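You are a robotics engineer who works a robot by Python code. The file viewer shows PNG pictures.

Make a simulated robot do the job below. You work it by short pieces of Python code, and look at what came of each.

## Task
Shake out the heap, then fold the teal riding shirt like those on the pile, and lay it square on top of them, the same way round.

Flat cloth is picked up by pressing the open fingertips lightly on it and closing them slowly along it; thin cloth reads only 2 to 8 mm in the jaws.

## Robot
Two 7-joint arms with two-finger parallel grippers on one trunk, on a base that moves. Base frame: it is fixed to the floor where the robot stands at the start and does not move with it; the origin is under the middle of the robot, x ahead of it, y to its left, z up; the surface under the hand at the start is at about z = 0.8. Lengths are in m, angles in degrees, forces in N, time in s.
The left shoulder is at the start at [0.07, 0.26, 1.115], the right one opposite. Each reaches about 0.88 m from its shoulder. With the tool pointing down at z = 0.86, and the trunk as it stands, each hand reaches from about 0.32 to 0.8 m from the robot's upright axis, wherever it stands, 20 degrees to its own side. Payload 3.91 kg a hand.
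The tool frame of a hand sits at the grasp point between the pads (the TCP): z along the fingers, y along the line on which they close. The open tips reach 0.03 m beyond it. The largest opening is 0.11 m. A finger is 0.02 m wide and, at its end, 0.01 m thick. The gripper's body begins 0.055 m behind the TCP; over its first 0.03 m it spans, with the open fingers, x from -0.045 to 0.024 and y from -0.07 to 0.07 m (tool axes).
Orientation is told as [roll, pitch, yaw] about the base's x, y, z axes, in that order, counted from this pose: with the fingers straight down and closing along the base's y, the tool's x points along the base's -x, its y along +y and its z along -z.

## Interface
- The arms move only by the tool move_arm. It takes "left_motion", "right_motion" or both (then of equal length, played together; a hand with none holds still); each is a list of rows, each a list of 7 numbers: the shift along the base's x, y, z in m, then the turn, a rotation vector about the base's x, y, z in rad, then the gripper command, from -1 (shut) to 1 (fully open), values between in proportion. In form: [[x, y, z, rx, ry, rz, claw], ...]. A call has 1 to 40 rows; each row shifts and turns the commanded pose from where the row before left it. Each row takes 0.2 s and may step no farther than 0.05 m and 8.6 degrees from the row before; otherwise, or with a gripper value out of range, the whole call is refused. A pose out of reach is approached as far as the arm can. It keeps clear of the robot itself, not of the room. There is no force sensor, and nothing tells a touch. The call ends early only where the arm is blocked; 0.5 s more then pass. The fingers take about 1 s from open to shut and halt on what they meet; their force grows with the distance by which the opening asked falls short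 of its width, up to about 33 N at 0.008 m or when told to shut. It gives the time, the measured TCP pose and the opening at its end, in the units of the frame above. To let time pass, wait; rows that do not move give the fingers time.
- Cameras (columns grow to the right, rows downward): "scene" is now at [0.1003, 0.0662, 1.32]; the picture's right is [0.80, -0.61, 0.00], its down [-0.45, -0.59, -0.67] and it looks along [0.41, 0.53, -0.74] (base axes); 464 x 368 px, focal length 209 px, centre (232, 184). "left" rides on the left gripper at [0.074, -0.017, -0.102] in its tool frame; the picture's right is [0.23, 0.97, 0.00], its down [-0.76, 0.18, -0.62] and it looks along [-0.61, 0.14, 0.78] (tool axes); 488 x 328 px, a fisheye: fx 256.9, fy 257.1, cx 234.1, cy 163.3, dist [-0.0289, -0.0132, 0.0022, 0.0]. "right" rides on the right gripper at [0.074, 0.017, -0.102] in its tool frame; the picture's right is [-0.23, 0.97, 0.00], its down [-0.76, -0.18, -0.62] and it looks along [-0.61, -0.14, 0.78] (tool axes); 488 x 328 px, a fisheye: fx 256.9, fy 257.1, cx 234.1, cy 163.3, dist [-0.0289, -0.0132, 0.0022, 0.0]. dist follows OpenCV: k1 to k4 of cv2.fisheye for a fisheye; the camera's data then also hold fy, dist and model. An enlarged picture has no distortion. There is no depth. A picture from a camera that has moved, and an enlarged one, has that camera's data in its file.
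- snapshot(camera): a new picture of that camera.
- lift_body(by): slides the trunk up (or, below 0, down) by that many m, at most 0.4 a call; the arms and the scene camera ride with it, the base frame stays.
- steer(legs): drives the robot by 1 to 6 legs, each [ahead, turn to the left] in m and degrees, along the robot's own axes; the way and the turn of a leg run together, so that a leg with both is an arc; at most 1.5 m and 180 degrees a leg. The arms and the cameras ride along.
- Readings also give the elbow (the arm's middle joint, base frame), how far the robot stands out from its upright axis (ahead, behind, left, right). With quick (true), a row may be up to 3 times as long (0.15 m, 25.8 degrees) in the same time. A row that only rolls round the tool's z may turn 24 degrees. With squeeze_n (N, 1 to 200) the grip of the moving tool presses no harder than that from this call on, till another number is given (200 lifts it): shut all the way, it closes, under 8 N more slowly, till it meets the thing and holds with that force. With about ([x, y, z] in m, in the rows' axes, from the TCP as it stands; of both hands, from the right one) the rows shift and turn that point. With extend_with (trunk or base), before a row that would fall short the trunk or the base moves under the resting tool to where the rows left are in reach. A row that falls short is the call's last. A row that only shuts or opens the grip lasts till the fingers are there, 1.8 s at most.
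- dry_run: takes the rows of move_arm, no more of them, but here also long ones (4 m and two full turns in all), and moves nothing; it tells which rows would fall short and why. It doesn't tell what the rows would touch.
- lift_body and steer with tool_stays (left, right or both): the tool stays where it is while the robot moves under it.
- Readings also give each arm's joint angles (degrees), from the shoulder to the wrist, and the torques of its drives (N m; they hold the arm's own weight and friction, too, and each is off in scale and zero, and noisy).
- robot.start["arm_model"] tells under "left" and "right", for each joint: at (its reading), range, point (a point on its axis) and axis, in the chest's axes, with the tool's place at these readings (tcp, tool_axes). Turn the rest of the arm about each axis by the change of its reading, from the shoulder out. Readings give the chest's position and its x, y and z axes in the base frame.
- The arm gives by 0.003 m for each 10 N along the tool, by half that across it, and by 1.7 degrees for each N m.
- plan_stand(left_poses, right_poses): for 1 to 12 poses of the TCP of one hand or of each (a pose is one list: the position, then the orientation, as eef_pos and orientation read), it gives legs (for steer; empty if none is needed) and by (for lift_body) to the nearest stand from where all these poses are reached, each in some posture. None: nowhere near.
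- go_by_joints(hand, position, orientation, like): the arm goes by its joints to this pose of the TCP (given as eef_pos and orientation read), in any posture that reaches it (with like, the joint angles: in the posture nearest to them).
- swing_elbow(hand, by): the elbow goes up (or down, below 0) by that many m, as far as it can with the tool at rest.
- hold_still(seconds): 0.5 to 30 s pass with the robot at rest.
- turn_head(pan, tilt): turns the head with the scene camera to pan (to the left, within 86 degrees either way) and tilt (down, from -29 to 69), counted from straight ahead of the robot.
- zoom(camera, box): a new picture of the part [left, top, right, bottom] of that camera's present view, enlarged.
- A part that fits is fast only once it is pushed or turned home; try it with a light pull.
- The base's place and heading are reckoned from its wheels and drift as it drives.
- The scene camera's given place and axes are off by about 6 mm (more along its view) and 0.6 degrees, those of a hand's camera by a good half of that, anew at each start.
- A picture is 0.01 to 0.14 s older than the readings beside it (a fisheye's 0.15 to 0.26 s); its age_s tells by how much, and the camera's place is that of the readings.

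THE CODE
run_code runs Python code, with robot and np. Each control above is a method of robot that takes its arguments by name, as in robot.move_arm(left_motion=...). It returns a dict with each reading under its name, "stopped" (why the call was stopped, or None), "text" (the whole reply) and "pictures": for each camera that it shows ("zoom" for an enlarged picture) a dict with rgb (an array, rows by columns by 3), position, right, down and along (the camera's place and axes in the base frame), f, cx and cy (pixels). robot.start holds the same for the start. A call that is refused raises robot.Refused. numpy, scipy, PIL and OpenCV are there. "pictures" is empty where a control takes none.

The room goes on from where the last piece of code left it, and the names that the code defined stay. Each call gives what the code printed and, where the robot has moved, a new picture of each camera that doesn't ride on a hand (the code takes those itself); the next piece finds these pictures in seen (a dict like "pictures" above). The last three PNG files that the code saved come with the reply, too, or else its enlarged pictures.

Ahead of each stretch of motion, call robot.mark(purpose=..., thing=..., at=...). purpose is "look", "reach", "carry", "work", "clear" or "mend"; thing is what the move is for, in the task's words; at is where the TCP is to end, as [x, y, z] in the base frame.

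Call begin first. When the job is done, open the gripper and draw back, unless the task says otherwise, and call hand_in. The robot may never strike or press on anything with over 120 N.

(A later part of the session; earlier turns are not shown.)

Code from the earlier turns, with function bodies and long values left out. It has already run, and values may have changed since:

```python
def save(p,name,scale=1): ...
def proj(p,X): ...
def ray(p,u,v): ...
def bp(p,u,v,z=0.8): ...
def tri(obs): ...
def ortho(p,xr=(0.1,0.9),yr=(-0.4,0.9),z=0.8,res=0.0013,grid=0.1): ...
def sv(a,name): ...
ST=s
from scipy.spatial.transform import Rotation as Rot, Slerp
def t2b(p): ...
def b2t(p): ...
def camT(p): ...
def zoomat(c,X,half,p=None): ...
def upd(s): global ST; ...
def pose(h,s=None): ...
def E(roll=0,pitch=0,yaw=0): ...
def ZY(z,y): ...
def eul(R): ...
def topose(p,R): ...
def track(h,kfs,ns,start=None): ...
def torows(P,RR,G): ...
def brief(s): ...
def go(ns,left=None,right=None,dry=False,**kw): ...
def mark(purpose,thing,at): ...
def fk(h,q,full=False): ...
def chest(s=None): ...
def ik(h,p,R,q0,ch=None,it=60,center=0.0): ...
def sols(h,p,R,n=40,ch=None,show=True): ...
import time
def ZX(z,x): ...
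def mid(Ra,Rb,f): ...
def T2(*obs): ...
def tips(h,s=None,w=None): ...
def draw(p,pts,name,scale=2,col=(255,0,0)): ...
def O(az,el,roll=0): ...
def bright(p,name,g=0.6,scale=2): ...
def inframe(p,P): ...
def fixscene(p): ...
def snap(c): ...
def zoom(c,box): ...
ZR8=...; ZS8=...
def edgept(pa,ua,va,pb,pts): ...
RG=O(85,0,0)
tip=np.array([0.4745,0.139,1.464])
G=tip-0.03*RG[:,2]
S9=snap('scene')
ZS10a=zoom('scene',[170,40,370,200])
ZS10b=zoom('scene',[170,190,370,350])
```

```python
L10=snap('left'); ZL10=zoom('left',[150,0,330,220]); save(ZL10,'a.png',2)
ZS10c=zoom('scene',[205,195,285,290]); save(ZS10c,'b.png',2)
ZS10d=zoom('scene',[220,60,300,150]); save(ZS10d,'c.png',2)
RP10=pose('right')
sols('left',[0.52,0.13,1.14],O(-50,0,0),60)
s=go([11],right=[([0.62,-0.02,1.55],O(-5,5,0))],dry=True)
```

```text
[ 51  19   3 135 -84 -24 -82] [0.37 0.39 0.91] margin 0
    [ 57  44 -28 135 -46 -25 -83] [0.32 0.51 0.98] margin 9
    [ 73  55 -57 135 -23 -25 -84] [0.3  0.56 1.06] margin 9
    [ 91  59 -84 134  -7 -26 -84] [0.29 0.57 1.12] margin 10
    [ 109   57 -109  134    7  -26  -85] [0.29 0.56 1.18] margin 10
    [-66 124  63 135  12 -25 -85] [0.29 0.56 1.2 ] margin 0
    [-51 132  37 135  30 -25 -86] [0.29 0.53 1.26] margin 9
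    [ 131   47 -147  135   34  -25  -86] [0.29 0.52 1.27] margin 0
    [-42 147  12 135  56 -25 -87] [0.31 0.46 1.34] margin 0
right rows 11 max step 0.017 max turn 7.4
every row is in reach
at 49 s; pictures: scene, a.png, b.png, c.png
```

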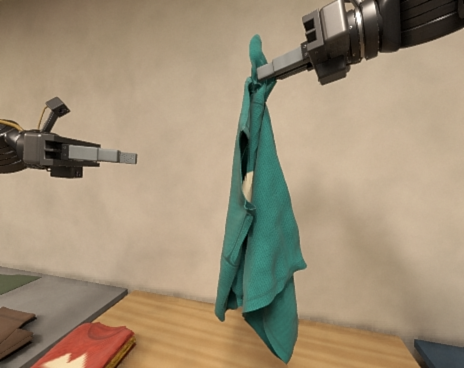

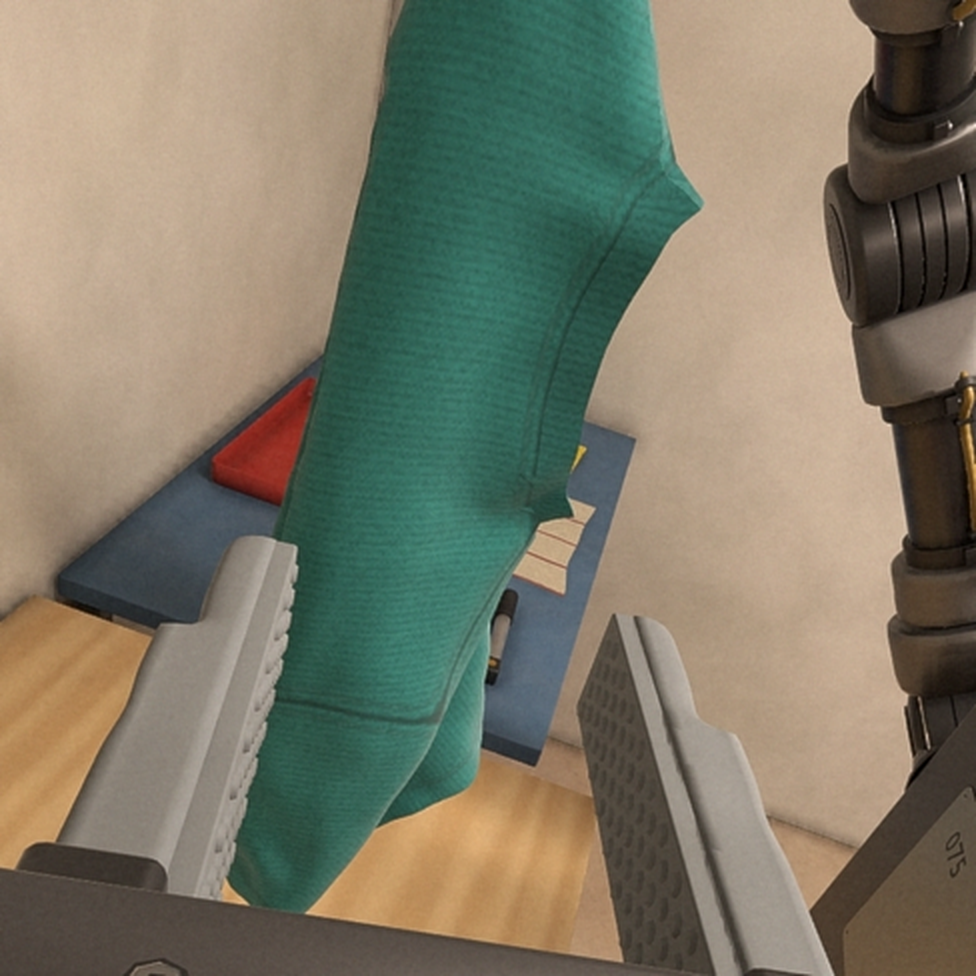

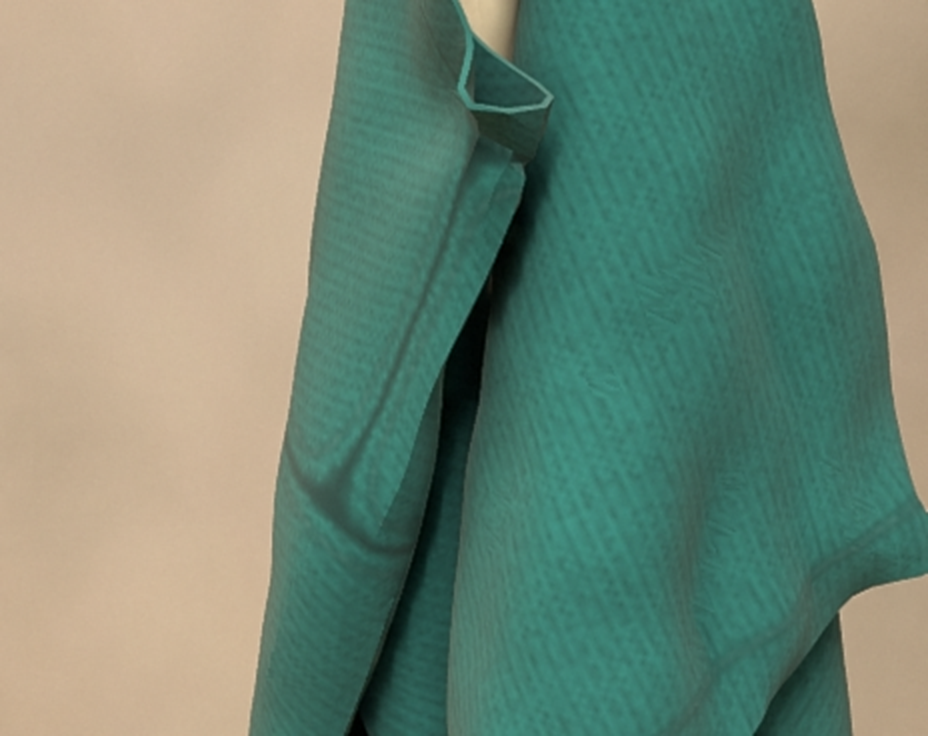

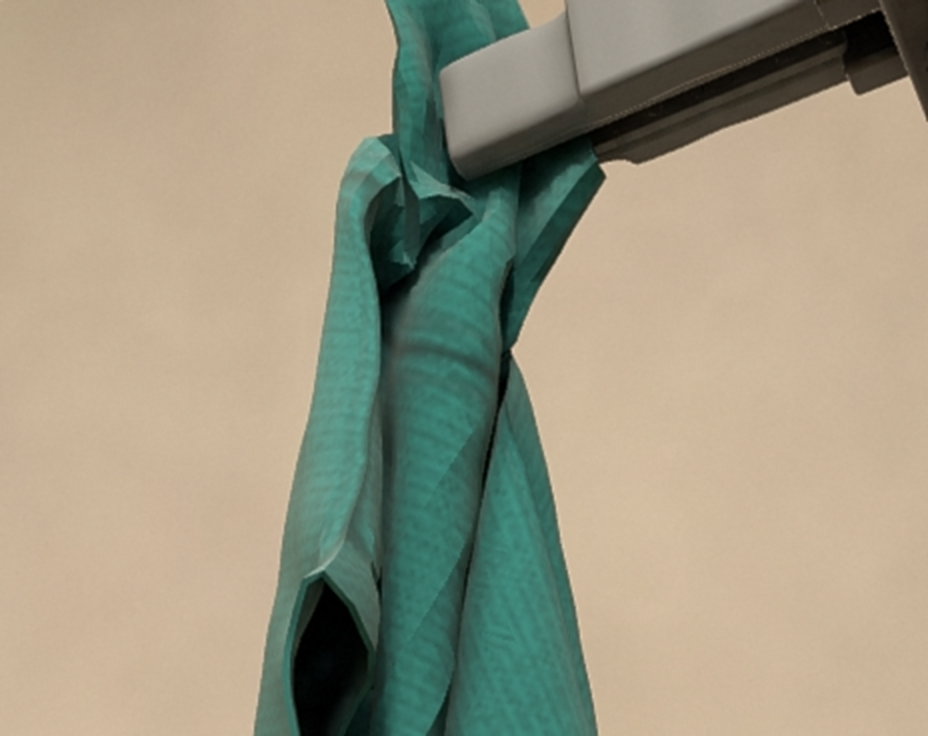

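```python
Xsh=T2((ZS10c,335,488),(ZL10,437,720)); Xn=T2((ZS10c,478,135),(ZL10,535,520)); Xn2=T2((ZS10a,343,412),(ZL10,703,205)); Xc=T2((ZS10c,465,100),(ZL10,570,515))
print('shoulder seam',np.linalg.norm(Xsh-Xn),'neck',np.linalg.norm(Xc-Xn2))
print(RP10[0])
for az in (-5,5):
    Rz=Rot.from_euler('z',az-75,degrees=True).as_matrix()
    tipc=RP10[0]+0.02*RP10[1][:,2]
    print(az,[0.62,-0.02,1.55]+0.02*O(az,0)[:,2]+Rz@(Xsh-tipc))
```

```text
[0.4654 0.1263 1.2486] [array([-7.8,  9.5]), array([-0.8, -5.9])]
[0.4527 0.0909 1.3304] [array([-3.3,  6. ]), array([ 0.3, -3.5])]
[0.4322 0.0907 1.4495] [array([-0.8,  6. ]), array([ 3.2, -6. ])]
[0.4406 0.0913 1.3385] [array([-4.5,  8.3]), array([ 0.5, -4.7])]
shoulder seam 0.09002622711571363 neck 0.11129530988998776
[0.49841844 0.05055995 1.561     ]
-5 [0.68918686 0.02558129 1.24098103]
5 [0.68022065 0.03690298 1.24098103]
at 49 s; pictures: none, as the robot has not moved
```

```python
mark('reach','shoulder of the teal riding shirt',[0.62,0.02,1.25])
s=go([11],right=[([0.55,-0.03,1.55],O(-5,0,0))],dry=True)
assert 'every row' in s['text']
s=go([11],right=[([0.55,-0.03,1.55],O(-5,0,0))])
def byj(h,p,R,like):
    ps=topose(p,R); s=upd(robot.go_by_joints(hand=h,position=ps[:3],orientation=ps[3:],like=[float(x) for x in like])); brief(s); return s
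try:
    s=byj('left',[0.55,0.12,1.25],O(-55,0,0),[95,45,-75,122,-20,-10,-75])
except robot.Refused as e: print('refused',e)
time.sleep(1)
S11=snap('scene')
ZS11=zoomat('scene',[0.62,0.02,1.3],75,S11); save(ZS11,'a.png',2)
ZL11=zoom('left',[130,0,350,220]); save(ZL11,'b.png',2)
```

```text
right rows 11 max step 0.012 max turn 7.3
every row is in reach
t=52.6 stopped=None
 left p=[0.4384 0.33   1.4215] e=[ -0.  85. 105.] w=0.0501 q=[-18 113  53  93   1  59 -50] elb=[0.14 0.6  1.27]
 right p=[ 0.5518 -0.0309  1.5495] e=[  15.6   89.7 -169.5] w=0.0051 q=[ 160   -3 -102   62  -76  -14  -23] elb=[ 0.21 -0.21  1.47]
 chest [ 0.    -0.     1.115] base [0.0016, -0.0004, 17.6]
code34:7: UserWarning: Gimbal lock detected. Setting third angle to zero since it is not possible to uniquely determine all angles.
  ps=topose(p,R); s=upd(robot.go_by_joints(hand=h,position=ps[:3],orientation=ps[3:],like=[float(x) for x in like])); brief(s); return s
refused it found no way there; nothing moved
at 54 s; pictures: scene, a.png, b.png
```

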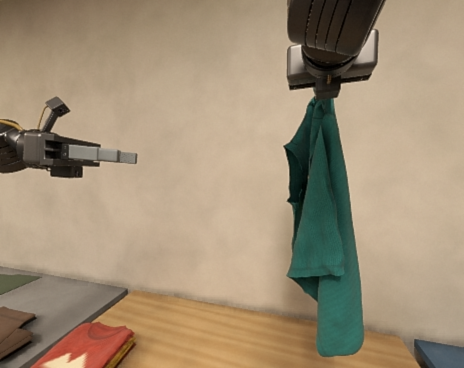

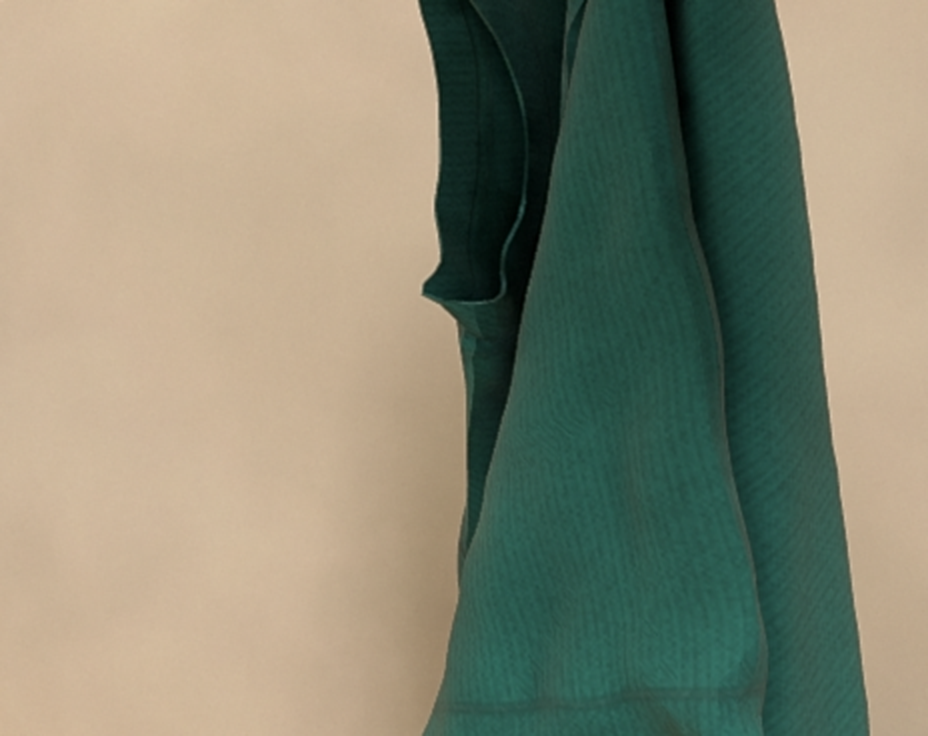

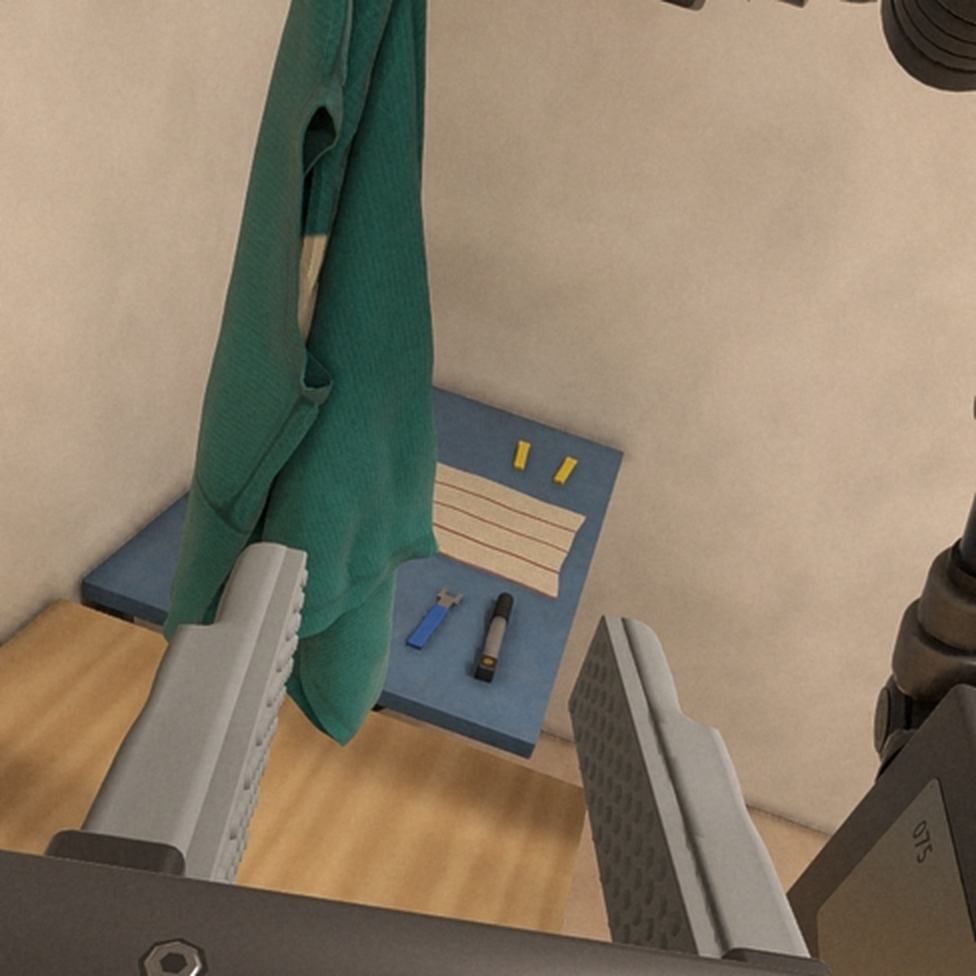

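```python
import warnings; warnings.filterwarnings('ignore')
def jdev(h,qa,qb):
    c,Rc=chest(); P=np.array([Rc@fk(h,qa+(qb-qa)*f)[0]+c for f in np.linspace(0,1,21)])
    d=P[-1]-P[0]; t=np.clip((P-P[0])@d/(d@d),0,1); dev=np.linalg.norm(P-P[0]-t[:,None]*d,axis=1).max()
    return dev,min(P[0,2],P[-1,2])-P[:,2].min(),P
qa=np.array(ST['left_joint angles'])
for tgt,Rt in (([0.55,0.12,1.25],O(-55,0,0)),([0.50,0.18,1.25],O(-60,0,0)),([0.44,0.26,1.25],O(-65,0,0))):
    print(tgt)
    for q,el,m in sols('left',tgt,Rt,80,show=False):
        if q[1]<90:
            dv,sk,P=jdev('left',qa,q); print('  ',q.round().astype(int),el.round(2),'margin %.0f dev %.3f sink %.3f'%(m,dv,sk))
```

```text
[0.55, 0.12, 1.25]
   [ 70  20  -3 119 -84 -18 -80] [0.42 0.39 1.02] margin 0 dev 0.234 sink 0.035
   [ 74  35 -22 120 -62 -14 -77] [0.38 0.47 1.05] margin 22 dev 0.207 sink 0.013
   [ 85  47 -47 121 -40 -12 -74] [0.35 0.52 1.11] margin 23 dev 0.184 sink 0.000
   [102  53 -75 121 -22 -10 -71] [0.31 0.54 1.18] margin 23 dev 0.171 sink 0.000
   [ 125   53 -108  121   -2  -10  -67] [0.28 0.54 1.25] margin 23 dev 0.165 sink 0.000
   [ 147   41 -147  121   26  -11  -62] [0.25 0.49 1.35] margin 0 dev 0.167 sink 0.000
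[0.5, 0.18, 1.25]
   [ 68  30   5 125 -84  -2 -75] [0.38 0.45 1.02] margin 0 dev 0.182 sink 0.010
   [ 74  54 -28 126 -47   1 -72] [0.3  0.56 1.08] margin 18 dev 0.146 sink 0.000
   [ 90  63 -55 126 -28   2 -70] [0.26 0.59 1.13] margin 18 dev 0.136 sink 0.000
   [113  66 -88 126 -13   3 -69] [0.23 0.59 1.19] margin 18 dev 0.136 sink 0.000
   [ 131   65 -113  126   -1    3  -68] [0.22 0.59 1.23] margin 18 dev 0.139 sink 0.000
   [ 152   56 -147  126   19    2  -66] [0.2  0.57 1.3 ] margin 0 dev 0.144 sink 0.000
[0.44, 0.26, 1.25]
   [ 62  41  18 127 -84  18 -73] [0.33 0.51 1.01] margin 0 dev 0.141 sink 0.000
   [ 57  61  -1 127 -53  20 -71] [0.24 0.59 1.04] margin 17 dev 0.108 sink 0.000
   [ 78  79 -42 128 -23  21 -70] [0.16 0.63 1.12] margin 16 dev 0.093 sink 0.000
   [ 97  81 -66 128 -17  21 -69] [0.15 0.63 1.14] margin 16 dev 0.101 sink 0.000
   [ 139   81 -115  128   -7   22  -69] [0.13 0.63 1.17] margin 16 dev 0.124 sink 0.000
   [ 165   77 -147  128    2   22  -68] [0.12 0.63 1.2 ] margin 0 dev 0.134 sink 0.000
at 54 s; pictures: none, as the robot has not moved
```

```python
try:
    s=byj('left',[0.51,0.17,1.25],O(-58,-6,0),[88,58,-55,126,-30,0,-70])
except robot.Refused as e: print('refused',e)
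time.sleep(1)
S12=snap('scene')
ZS12=zoomat('scene',[0.62,0.02,1.3],75,S12); save(ZS12,'a.png',2)
ZL12=zoom('left',[130,0,350,220]); save(ZL12,'b.png',2)
```

```text
refused it found no way there; nothing moved
at 55 s; pictures: scene, a.png, b.png
```

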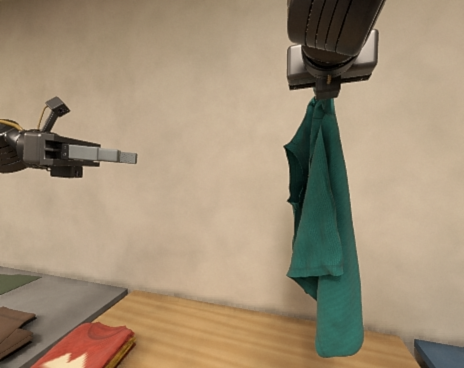

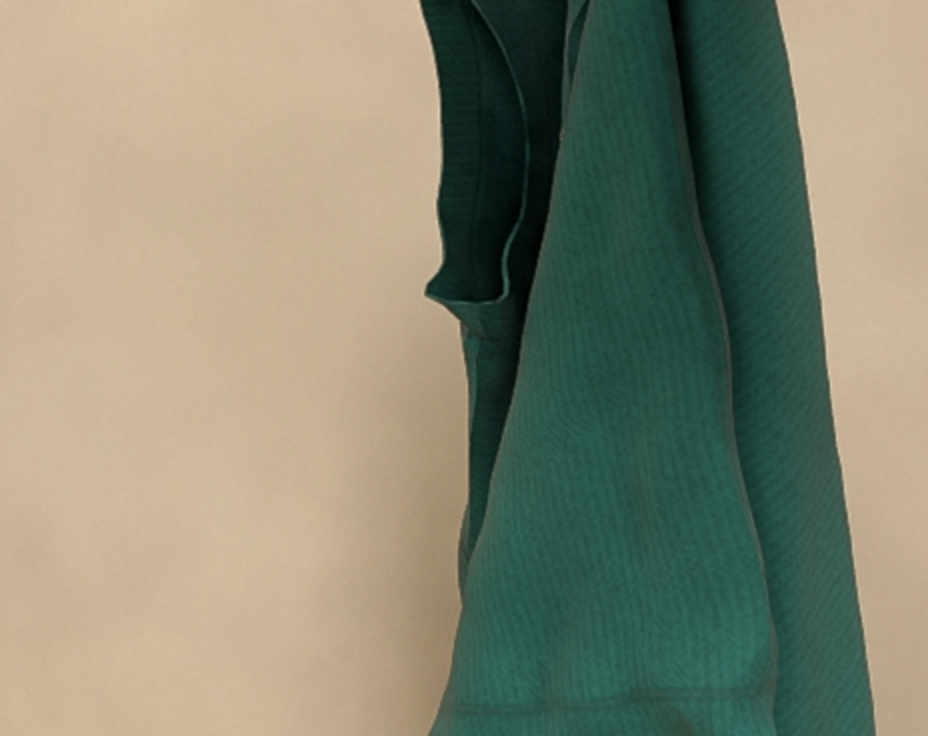

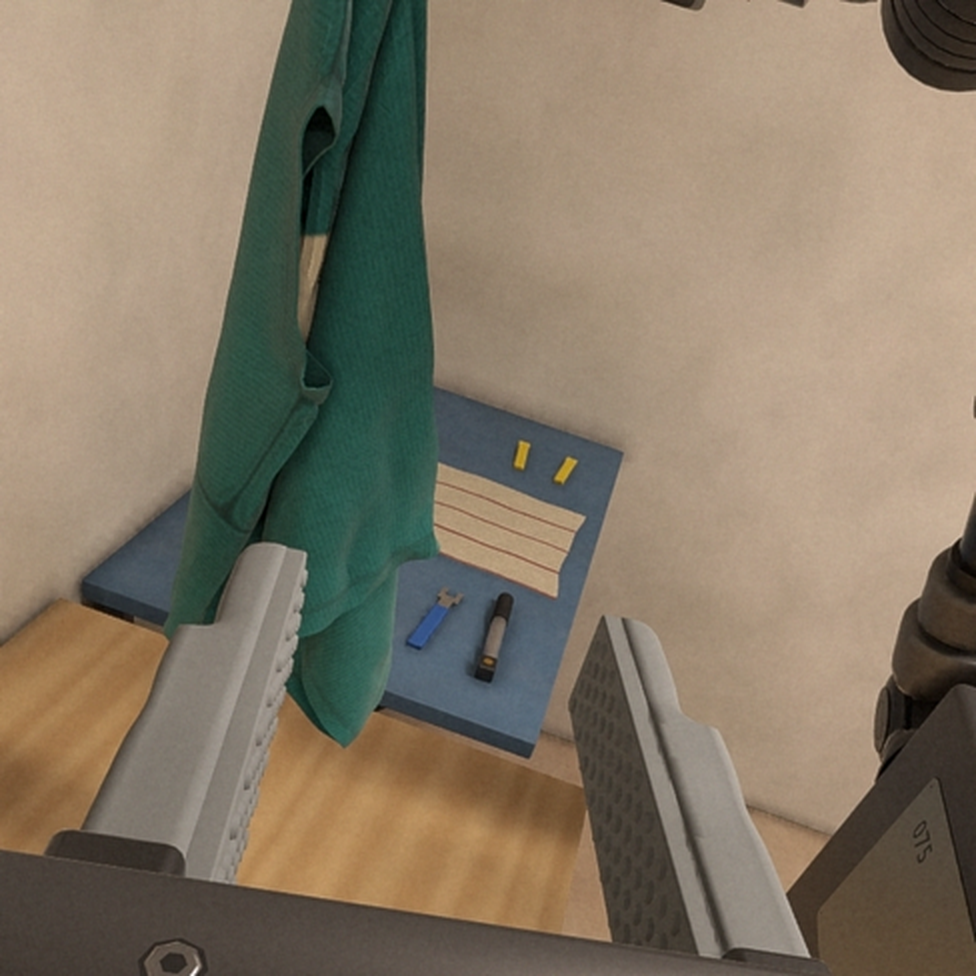

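```python
print(np.round(topose(*pose('left')),3), ST['left_eef_pos'], ST['left_orientation'])
Xsh2=T2((ZS12,460,590),(ZL12,225,518)); Xc2=T2((ZS12,425,293),(ZL12,305,388))
s=go([6,5],left=[([0.42,0.28,1.22],O(-68,-5,0)),([0.56,0.12,1.25],O(-58,-5,0))],dry=True)
s=go([9],left=[([0.56,0.12,1.25],O(-58,-5,0))],dry=True)
for tgt,Rt in (([0.42,0.28,1.22],O(-68,-5,0)),([0.40,0.30,1.25],O(-72,-5,0))):
    P,RR,G=track('left',[(tgt,Rt)],[20]); q=qa
    for p_,R_ in zip(P,RR): q,e,el=ik('left',p_,R_,q)
    print(q.round(),e,el.round(2))
```

```text
[  0.318   0.447   1.422   0.     85.    122.6  ] [0.3181, 0.4471, 1.4215] [0.0, 85.0, 122.6]
[0.6218 0.0185 1.226 ] [array([ 3.5, -7.1]), array([0.2, 5.1])]
[0.5779 0.035  1.3311] [array([-2. ,  4.7]), array([ 0.4, -3.7])]
left rows 11 max step 0.058 max turn 2.0
every row is in reach
left rows 9 max step 0.044 max turn 1.9
every row is in reach
[-17.  95.  40. 128. -11.  30. -72.] 1.7328591929452718e-07 [0.11 0.63 1.16]
[-12.  93.  43. 124. -14.  40. -69.] 5.8473335279168475e-08 [0.1  0.64 1.15]
at 55 s; pictures: scene
```

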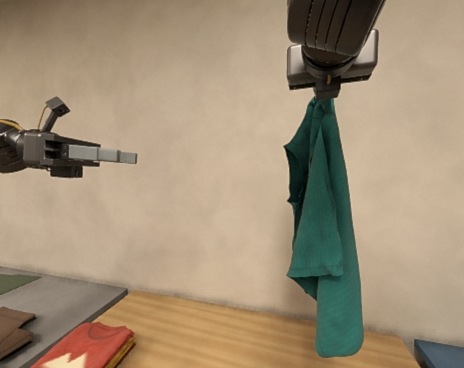

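```python
s=go([6],left=[([0.42,0.28,1.22],O(-68,-5,0))])
qa=np.array(ST['left_joint angles'])
tgt=[0.53,0.15,1.245]; Rt=O(-58,-6,0)
cands=[(q,jdev('left',qa,q)[:2],m) for q,el,m in sols('left',tgt,Rt,80,show=False) if q[1]<90]
for c_ in cands: print(c_[0].round(),np.round(c_[1],3),round(c_[2]))
try:
    s=byj('left',tgt,Rt,[85,52,-50,124,-35,-5,-72])
except robot.Refused as e: print('refused',e)
```

```text
t=57.7 stopped=None
 left p=[0.4217 0.2796 1.2193] e=[ -1.4  85.2 110.7] w=0.0501 q=[-17  96  40 128 -10  30 -72] elb=[0.11 0.64 1.16]
 right p=[ 0.5519 -0.0299  1.5493] e=[  19.    89.7 -166.1] w=0.0051 q=[ 160   -3 -102   62  -76  -15  -23] elb=[ 0.21 -0.21  1.47]
 chest [0.    0.    1.115] base [0.0016, -0.0004, 17.6]
[ 86.  51. -42. 121. -48.  -2. -71.] [0.081 0.011] 23
[ 99.  57. -65. 121. -33.  -1. -69.] [0.07  0.005] 23
[ 125.   58. -103.  122.  -12.    0.  -66.] [0.057 0.   ] 22
[ 151.   47. -147.  122.   18.    0.  -61.] [0.047 0.   ] 0
t=62.7 stopped=None
 left p=[0.5303 0.1498 1.2451] e=[  0.9  84.1 122.8] w=0.0501 q=[ 96  56 -60 121 -36  -1 -69] elb=[0.3  0.56 1.16]
 right p=[ 0.5522 -0.0303  1.5491] e=[  15.5   89.7 -169.6] w=0.0051 q=[ 160   -3 -102   63  -76  -15  -23] elb=[ 0.21 -0.21  1.47]
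 chest [ 1.000e-03 -0.000e+00  1.116e+00] base [0.0016, -0.0004, 17.6]
at 63 s; pictures: scene
```

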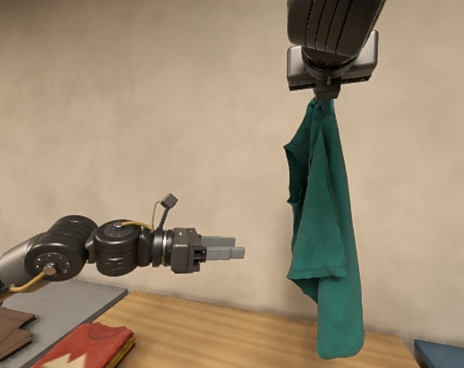

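```python
S13=snap('scene')
ZL13=zoom('left',[140,0,340,200]); bright(ZL13,'a.png',0.8)
ZS13=zoomat('scene',[0.62,0.02,1.27],50,S13); bright(ZS13,'b.png',0.7)
```

```text
at 63 s; pictures: a.png, b.png
```

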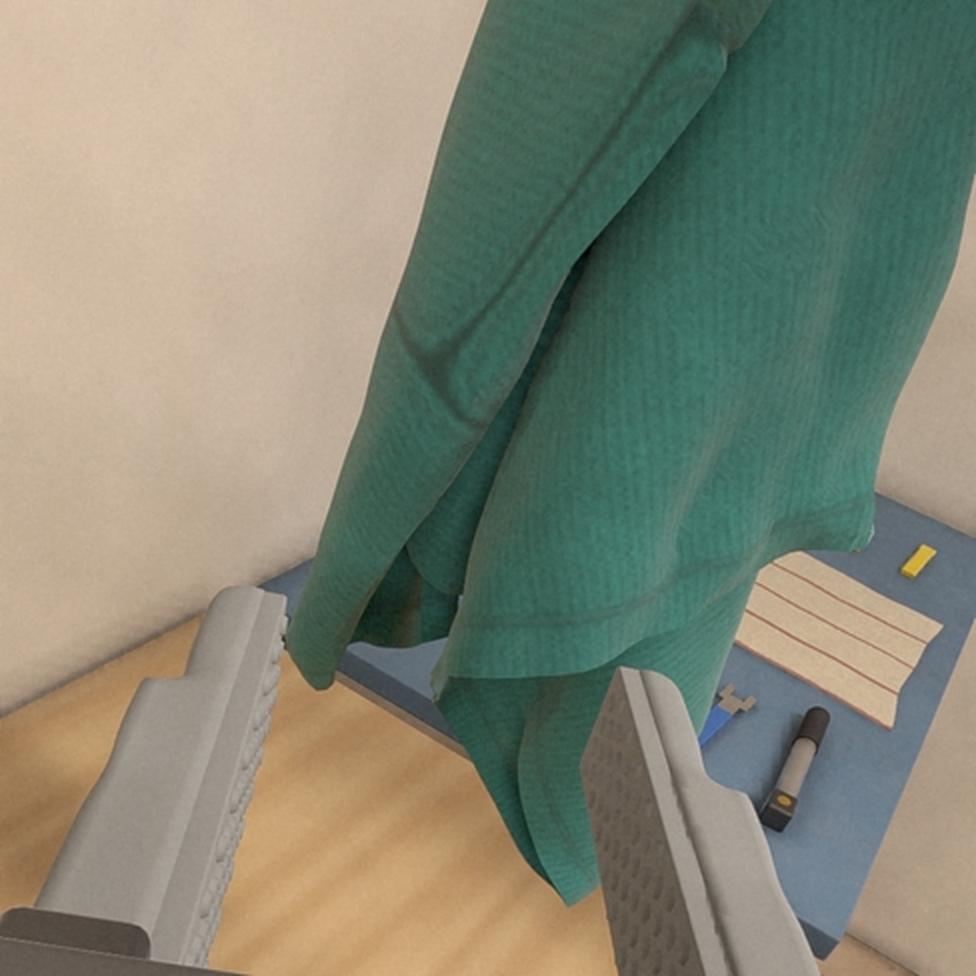

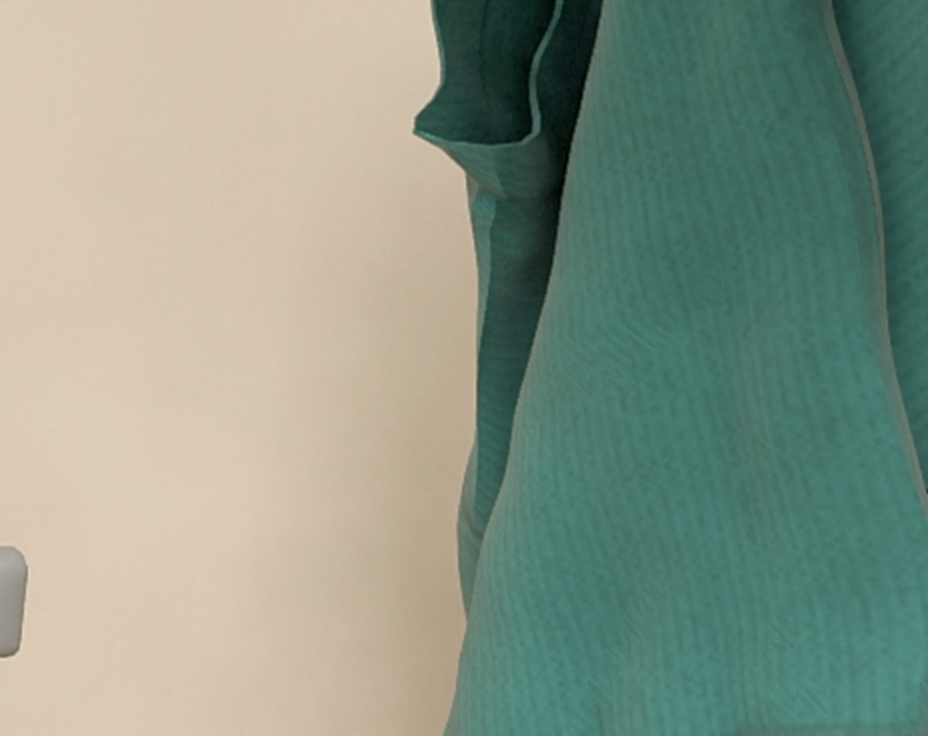

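```python
Xj=T2((ZL13,432,362),(ZL12,225,518),(ZS13,463,512)); T2((ZL13,432,362),(ZL12,225,518)); T2((ZL13,432,362),(ZS13,463,512))
Xr=T2((ZL13,482,425),(ZS13,479,535)); T2((ZL13,482,425),(ZL12,247,535))
Xn=T2((ZL13,700,10),(ZS13,478,190))
p_,R_=pose('left')
for nm,X in (('junction',Xj),('ridge right',Xr)): print(nm,(R_.T@(X-p_)).round(4))
for px,ln in (((490,520),[(560,320),(480,560)]),((515,420),[(590,250),(500,480)]),((450,720),[(500,480),(440,680)])):
    X=edgept(ZS13,*px,ZL13,ln); print('   body fold',(R_.T@(X-p_)).round(4))
# silhouettes at junction depth
d_=np.linalg.norm(Xj-ZL13['position'])
for px in ((395,320),(500,400),(530,400)):
    print(px,(R_.T@(ZL13['position']+ray(ZL13,px[0]/2,px[1]/2)*(d_+0.01)-p_)).round(4))
```

```text
[0.6201 0.0221 1.2371] [array([-1.7,  4.8]), array([ 0.6, -1.7]), array([-0.6, -1.3])]
[0.613  0.0359 1.2447] [array([-2.4,  0.3]), array([ 1. , -0.3])]
[0.6198 0.0215 1.238 ] [array([-0.2,  3. ]), array([ 0.7, -2.8])]
[0.6042 0.0191 1.2333] [array([ 0.7, -7.2]), array([-2. ,  7.1])]
[0.6049 0.0214 1.2299] [array([-4.5, -0.1]), array([ 2. , -0.3])]
[0.5813 0.02   1.3198] [array([ 0.8, -4.4]), array([0.1, 2.9])]
junction [ 0.0081 -0.0088  0.1559]
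ridge right [0.0037 0.0063 0.1504]
[0.5931 0.0161 1.2443] 0.1 [539. 382.]
   body fold [0.0142 0.0174 0.1459]
[0.5929 0.0111 1.2675] 0.4 [579. 278.]
   body fold [0.0378 0.0202 0.1477]
[0.593  0.0241 1.197 ] 0.3 [475. 564.]
   body fold [-0.0335  0.0131  0.144 ]
(395, 320) [ 0.0151 -0.0192  0.1679]
(500, 400) [0.0036 0.0111 0.1636]
(530, 400) [0.0054 0.0187 0.1632]
at 63 s; pictures: none, as the robot has not moved
```

```python
G=p_+R_@np.array([0.016,-0.0115,0.150]); Gp=p_+R_@np.array([0.016,-0.014,0.10])
mark('reach','shoulder of the teal riding shirt',G)
s=go([3,3],left=[(Gp,None,0.048),(G,None,0.048)])
ZL14=zoom('left',[140,0,340,200]); bright(ZL14,'a.png',0.8)
ZS14=zoomat('scene',[0.62,0.02,1.27],50); bright(ZS14,'b.png',0.7)
```

```text
t=64.9 stopped=None
 left p=[0.6197 0.0282 1.2459] e=[  1.8  84.  123.8] w=0.0483 q=[ 97  33 -65 102 -35  -8 -78] elb=[0.4  0.44 1.17]
 right p=[ 0.5518 -0.0298  1.5493] e=[  20.2   89.7 -164.9] w=0.0051 q=[ 160   -3 -102   63  -76  -15  -23] elb=[ 0.21 -0.21  1.47]
 chest [0.    0.    1.116] base [0.0016, -0.0004, 17.6]
at 66 s; pictures: scene, a.png, b.png
```

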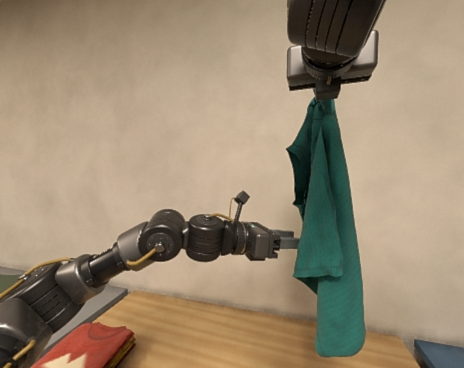

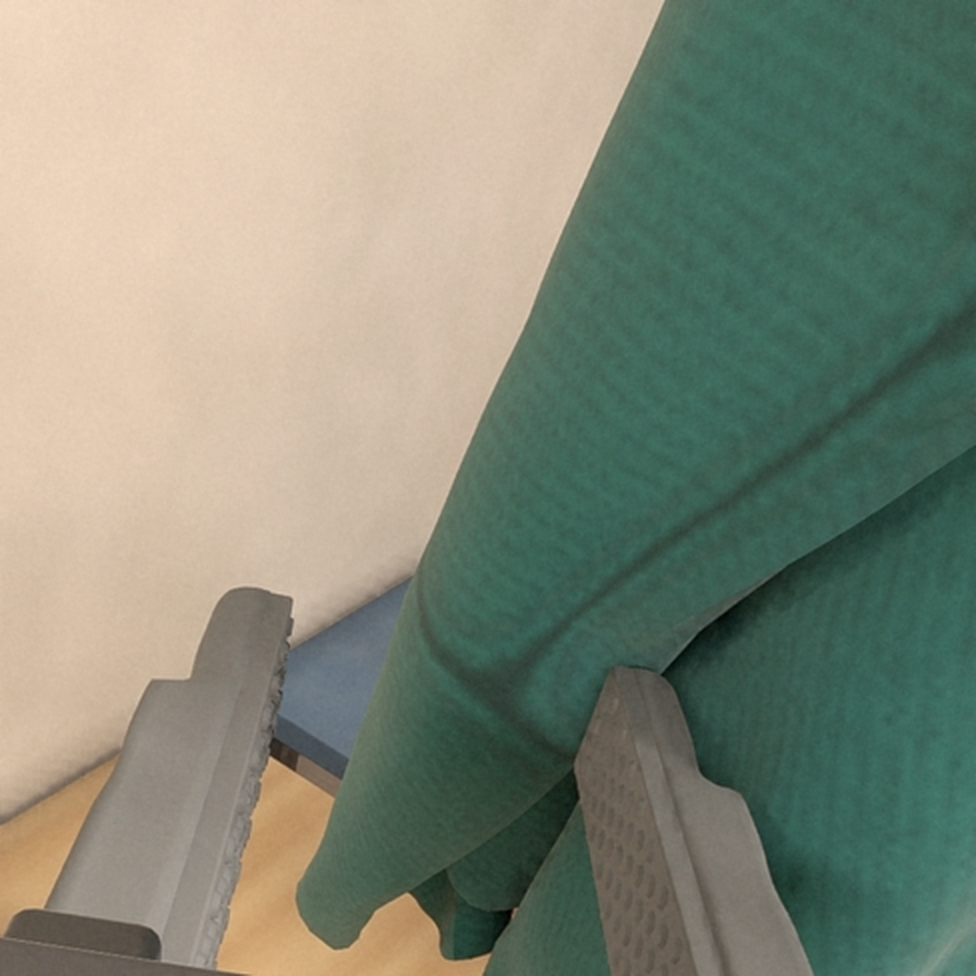

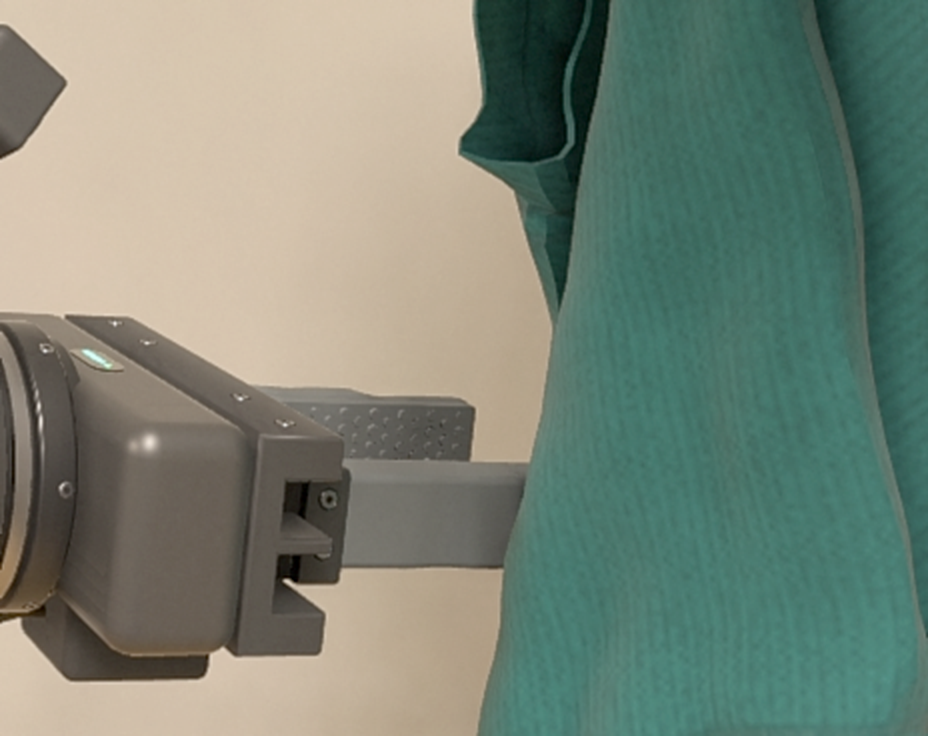

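```python
mark('mend','shoulder of the teal riding shirt',p_+R_@np.array([0.016,-0.002,0.152]))
Gb=p_+R_@np.array([0.016,-0.006,0.118]); Gc=p_+R_@np.array([0.016,-0.002,0.122]); G=p_+R_@np.array([0.016,-0.002,0.152])
s=go([2,1,3],left=[(Gb,None,0.056),(Gc,None,0.06),(G,None,0.06)])
ZL14=zoom('left',[140,0,340,200]); bright(ZL14,'a.png',0.8)
ZS14=zoomat('scene',[0.62,0.02,1.27],50); bright(ZS14,'b.png',0.7)
```

```text
t=67.4 stopped=None
 left p=[0.6127 0.0212 1.2446] e=[ -1.8  84.1 120.3] w=0.0600 q=[ 97  33 -66 103 -34  -9 -77] elb=[0.4  0.44 1.17]
 right p=[ 0.5517 -0.0298  1.5494] e=[  20.5   89.8 -164.6] w=0.0051 q=[ 160   -3 -102   62  -76  -15  -23] elb=[ 0.21 -0.21  1.47]
 chest [0.    0.    1.115] base [0.0016, -0.0004, 17.6]
at 68 s; pictures: scene, a.png, b.png
```

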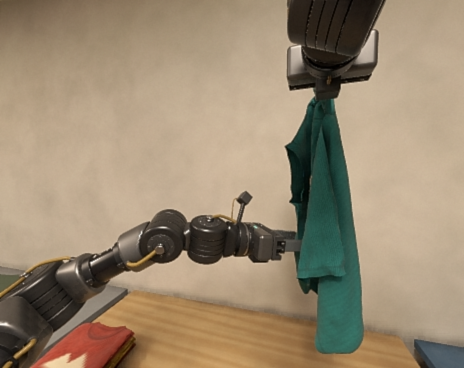

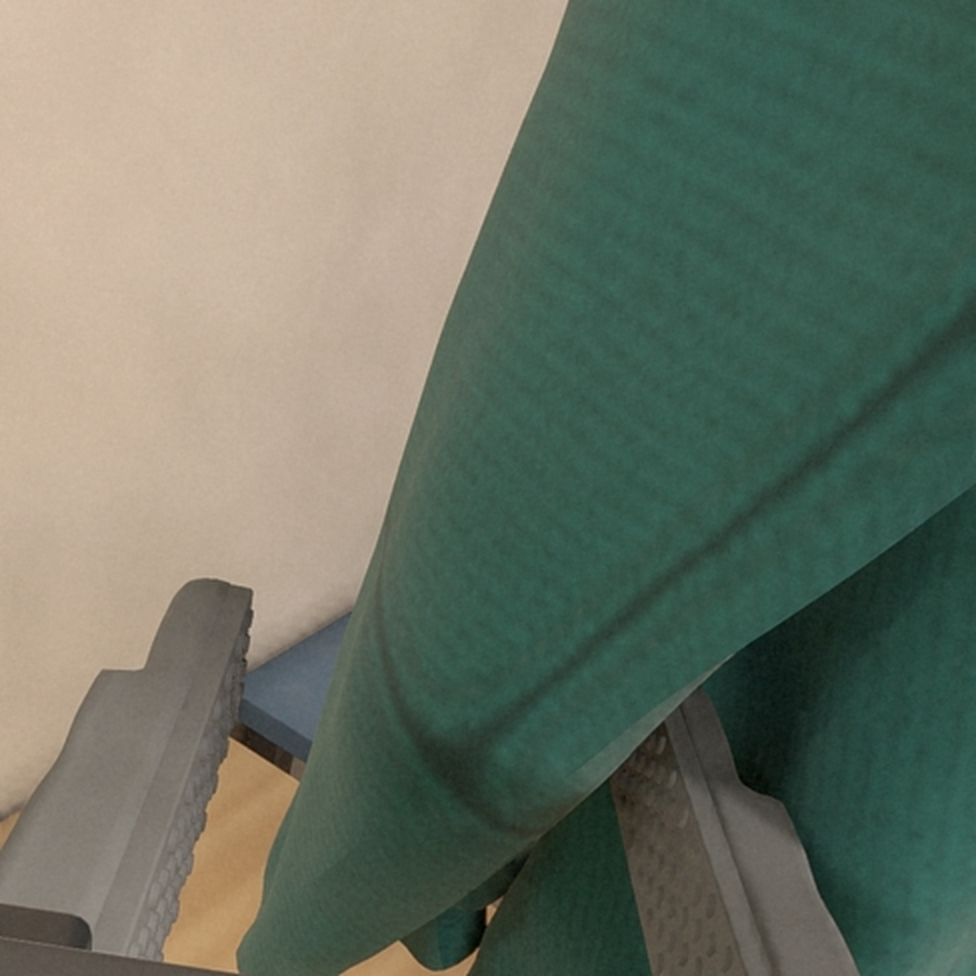

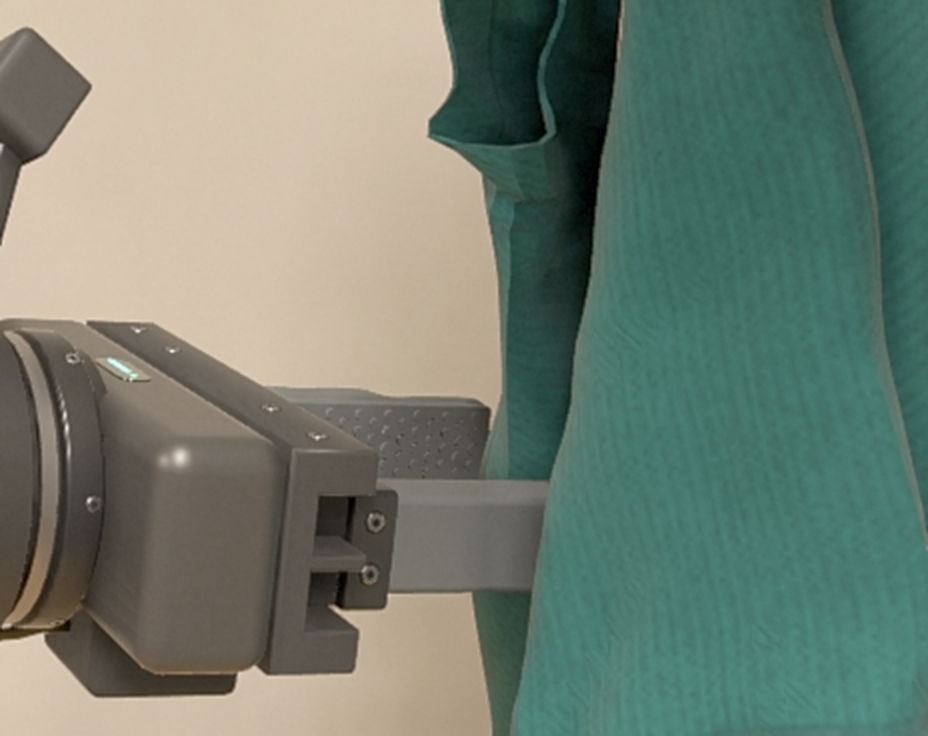

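```python
mark('reach','shoulder of the teal riding shirt',p_+R_@np.array([0.016,-0.003,0.161]))
s=go([2,3],left=[(p_+R_@np.array([0.016,-0.002,0.159]),None,0.045),(p_+R_@np.array([0.016,-0.003,0.162]),None,0.0)])
ZL15=zoom('left',[140,0,340,200]); bright(ZL15,'a.png',0.8)
print(snap('left')['age_s'], robot.snapshot(camera='left')['text'])
```

```text
t=70.0 stopped=None
 left p=[0.619  0.013  1.2443] e=[ -1.6  84.1 120.4] w=0.0027 q=[ 97  32 -66 102 -34  -9 -78] elb=[0.4  0.43 1.17]
 right p=[ 0.5518 -0.0301  1.5493] e=[  17.8   89.7 -167.3] w=0.0051 q=[ 160   -3 -102   62  -76  -15  -23] elb=[ 0.21 -0.21  1.47]
 chest [0.    0.    1.115] base [0.0016, -0.0004, 17.6]
0.237 taken
at 71 s; pictures: scene, a.png
```

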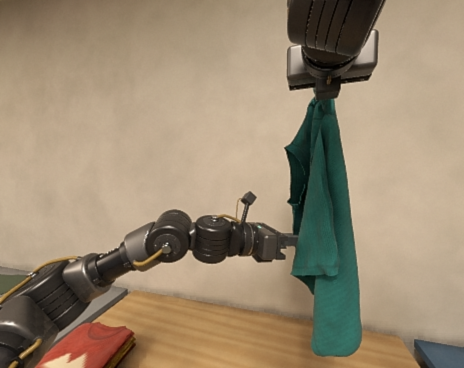

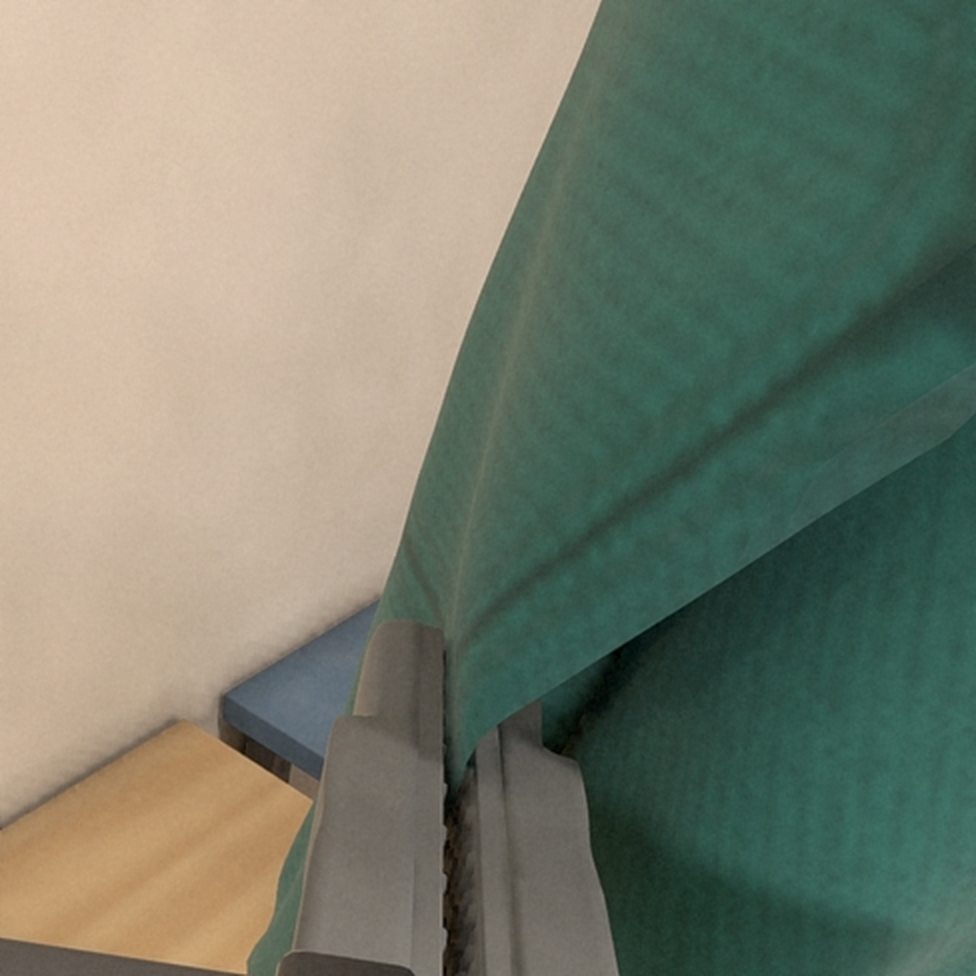

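```python
def simq(h,kfs,ns,q=None,start=None,ch=None,show=True):
    P,RR,G=track(h,kfs,ns,start); q=np.array(ST[h+'_joint angles'] if q is None else q,float); idx=set(np.cumsum(ns))
    for i,(p_,R_) in enumerate(zip(P,RR)):
        q,e,el=ik(h,p_,R_,q,ch)
        if show and (i in idx or e>0.002): print('  ',h,i,q.round().astype(int),'err %.3f'%e,el.round(2))
    return q
Lk=[([0.57,0.13,1.35],O(-45,-25,35)),([0.52,0.11,1.45],O(-35,-45,65))]
Rk=[([0.53,-0.14,1.44],O(35,-5,0)),([0.50,-0.08,1.26],O(70,-5,0))]
simq('left',Lk,[7,7]); simq('right',Rk,[7,7])
Pl=track('left',Lk,[7,7])[0]; Pr=track('right',Rk,[7,7])[0]; print(np.linalg.norm(Pl-Pr,axis=1).round(3))
s=go([7,7],left=Lk,right=Rk,dry=True)
```

```text
left 7 [127  37 -73  95 -64   9 -94] err 0.000 [0.32 0.47 1.31]
   left 14 [ 155   13  -98   56  -84   39 -133] err 0.000 [0.24 0.32 1.45]
   right 7 [145  42 -90 106 -47  -6 -41] err 0.000 [ 0.24 -0.49  1.36]
   right 14 [116  51 -90 121 -14   4 -66] err 0.000 [ 0.31 -0.54  1.23]
[0.315 0.303 0.289 0.281 0.28  0.286 0.291 0.287 0.273 0.258 0.247 0.245
 0.251 0.261 0.269]
left rows 14 max step 0.030 max turn 5.5
right rows 14 max step 0.034 max turn 5.8
every row is in reach
at 71 s; pictures: scene
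```

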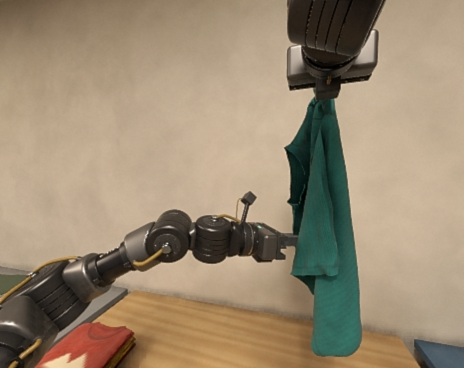

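```python
Lk=[([0.57,0.13,1.35],O(-52,-20,30)),([0.52,0.11,1.45],O(-48,-35,60))]
simq('left',Lk,[7,7])
mark('work','shake out the shirt: hang it from its shoulder',[0.52,0.11,1.45])
s=go([7,7],left=Lk,right=Rk)
time.sleep(1)
S16=snap('scene')
ZS16=zoom('scene',[190,90,400,260]); save(ZS16,'a.png',2)
save(zoom('right',[130,0,370,220]),'b.png',2)
```

```text
left 7 [122  40 -70  96 -57  11 -94] err 0.000 [0.32 0.48 1.29]
   left 14 [ 147   24  -83   69  -75   32 -127] err 0.000 [0.26 0.39 1.42]
t=74.1 stopped=None
 left p=[0.5191 0.1101 1.4506] e=[-51.1  24.3  60.7] w=0.0027 q=[ 149   25  -88   70  -72   34 -125] elb=[0.25 0.39 1.42]
 right p=[ 0.4993 -0.08    1.2602] e=[   2.9   85.1 -107.4] w=0.0045 q=[115  51 -88 121 -15   4 -66] elb=[ 0.31 -0.54  1.23]
 chest [0.    0.    1.114] base [0.0016, -0.0004, 17.6]
at 76 s; pictures: scene, a.png, b.png
```

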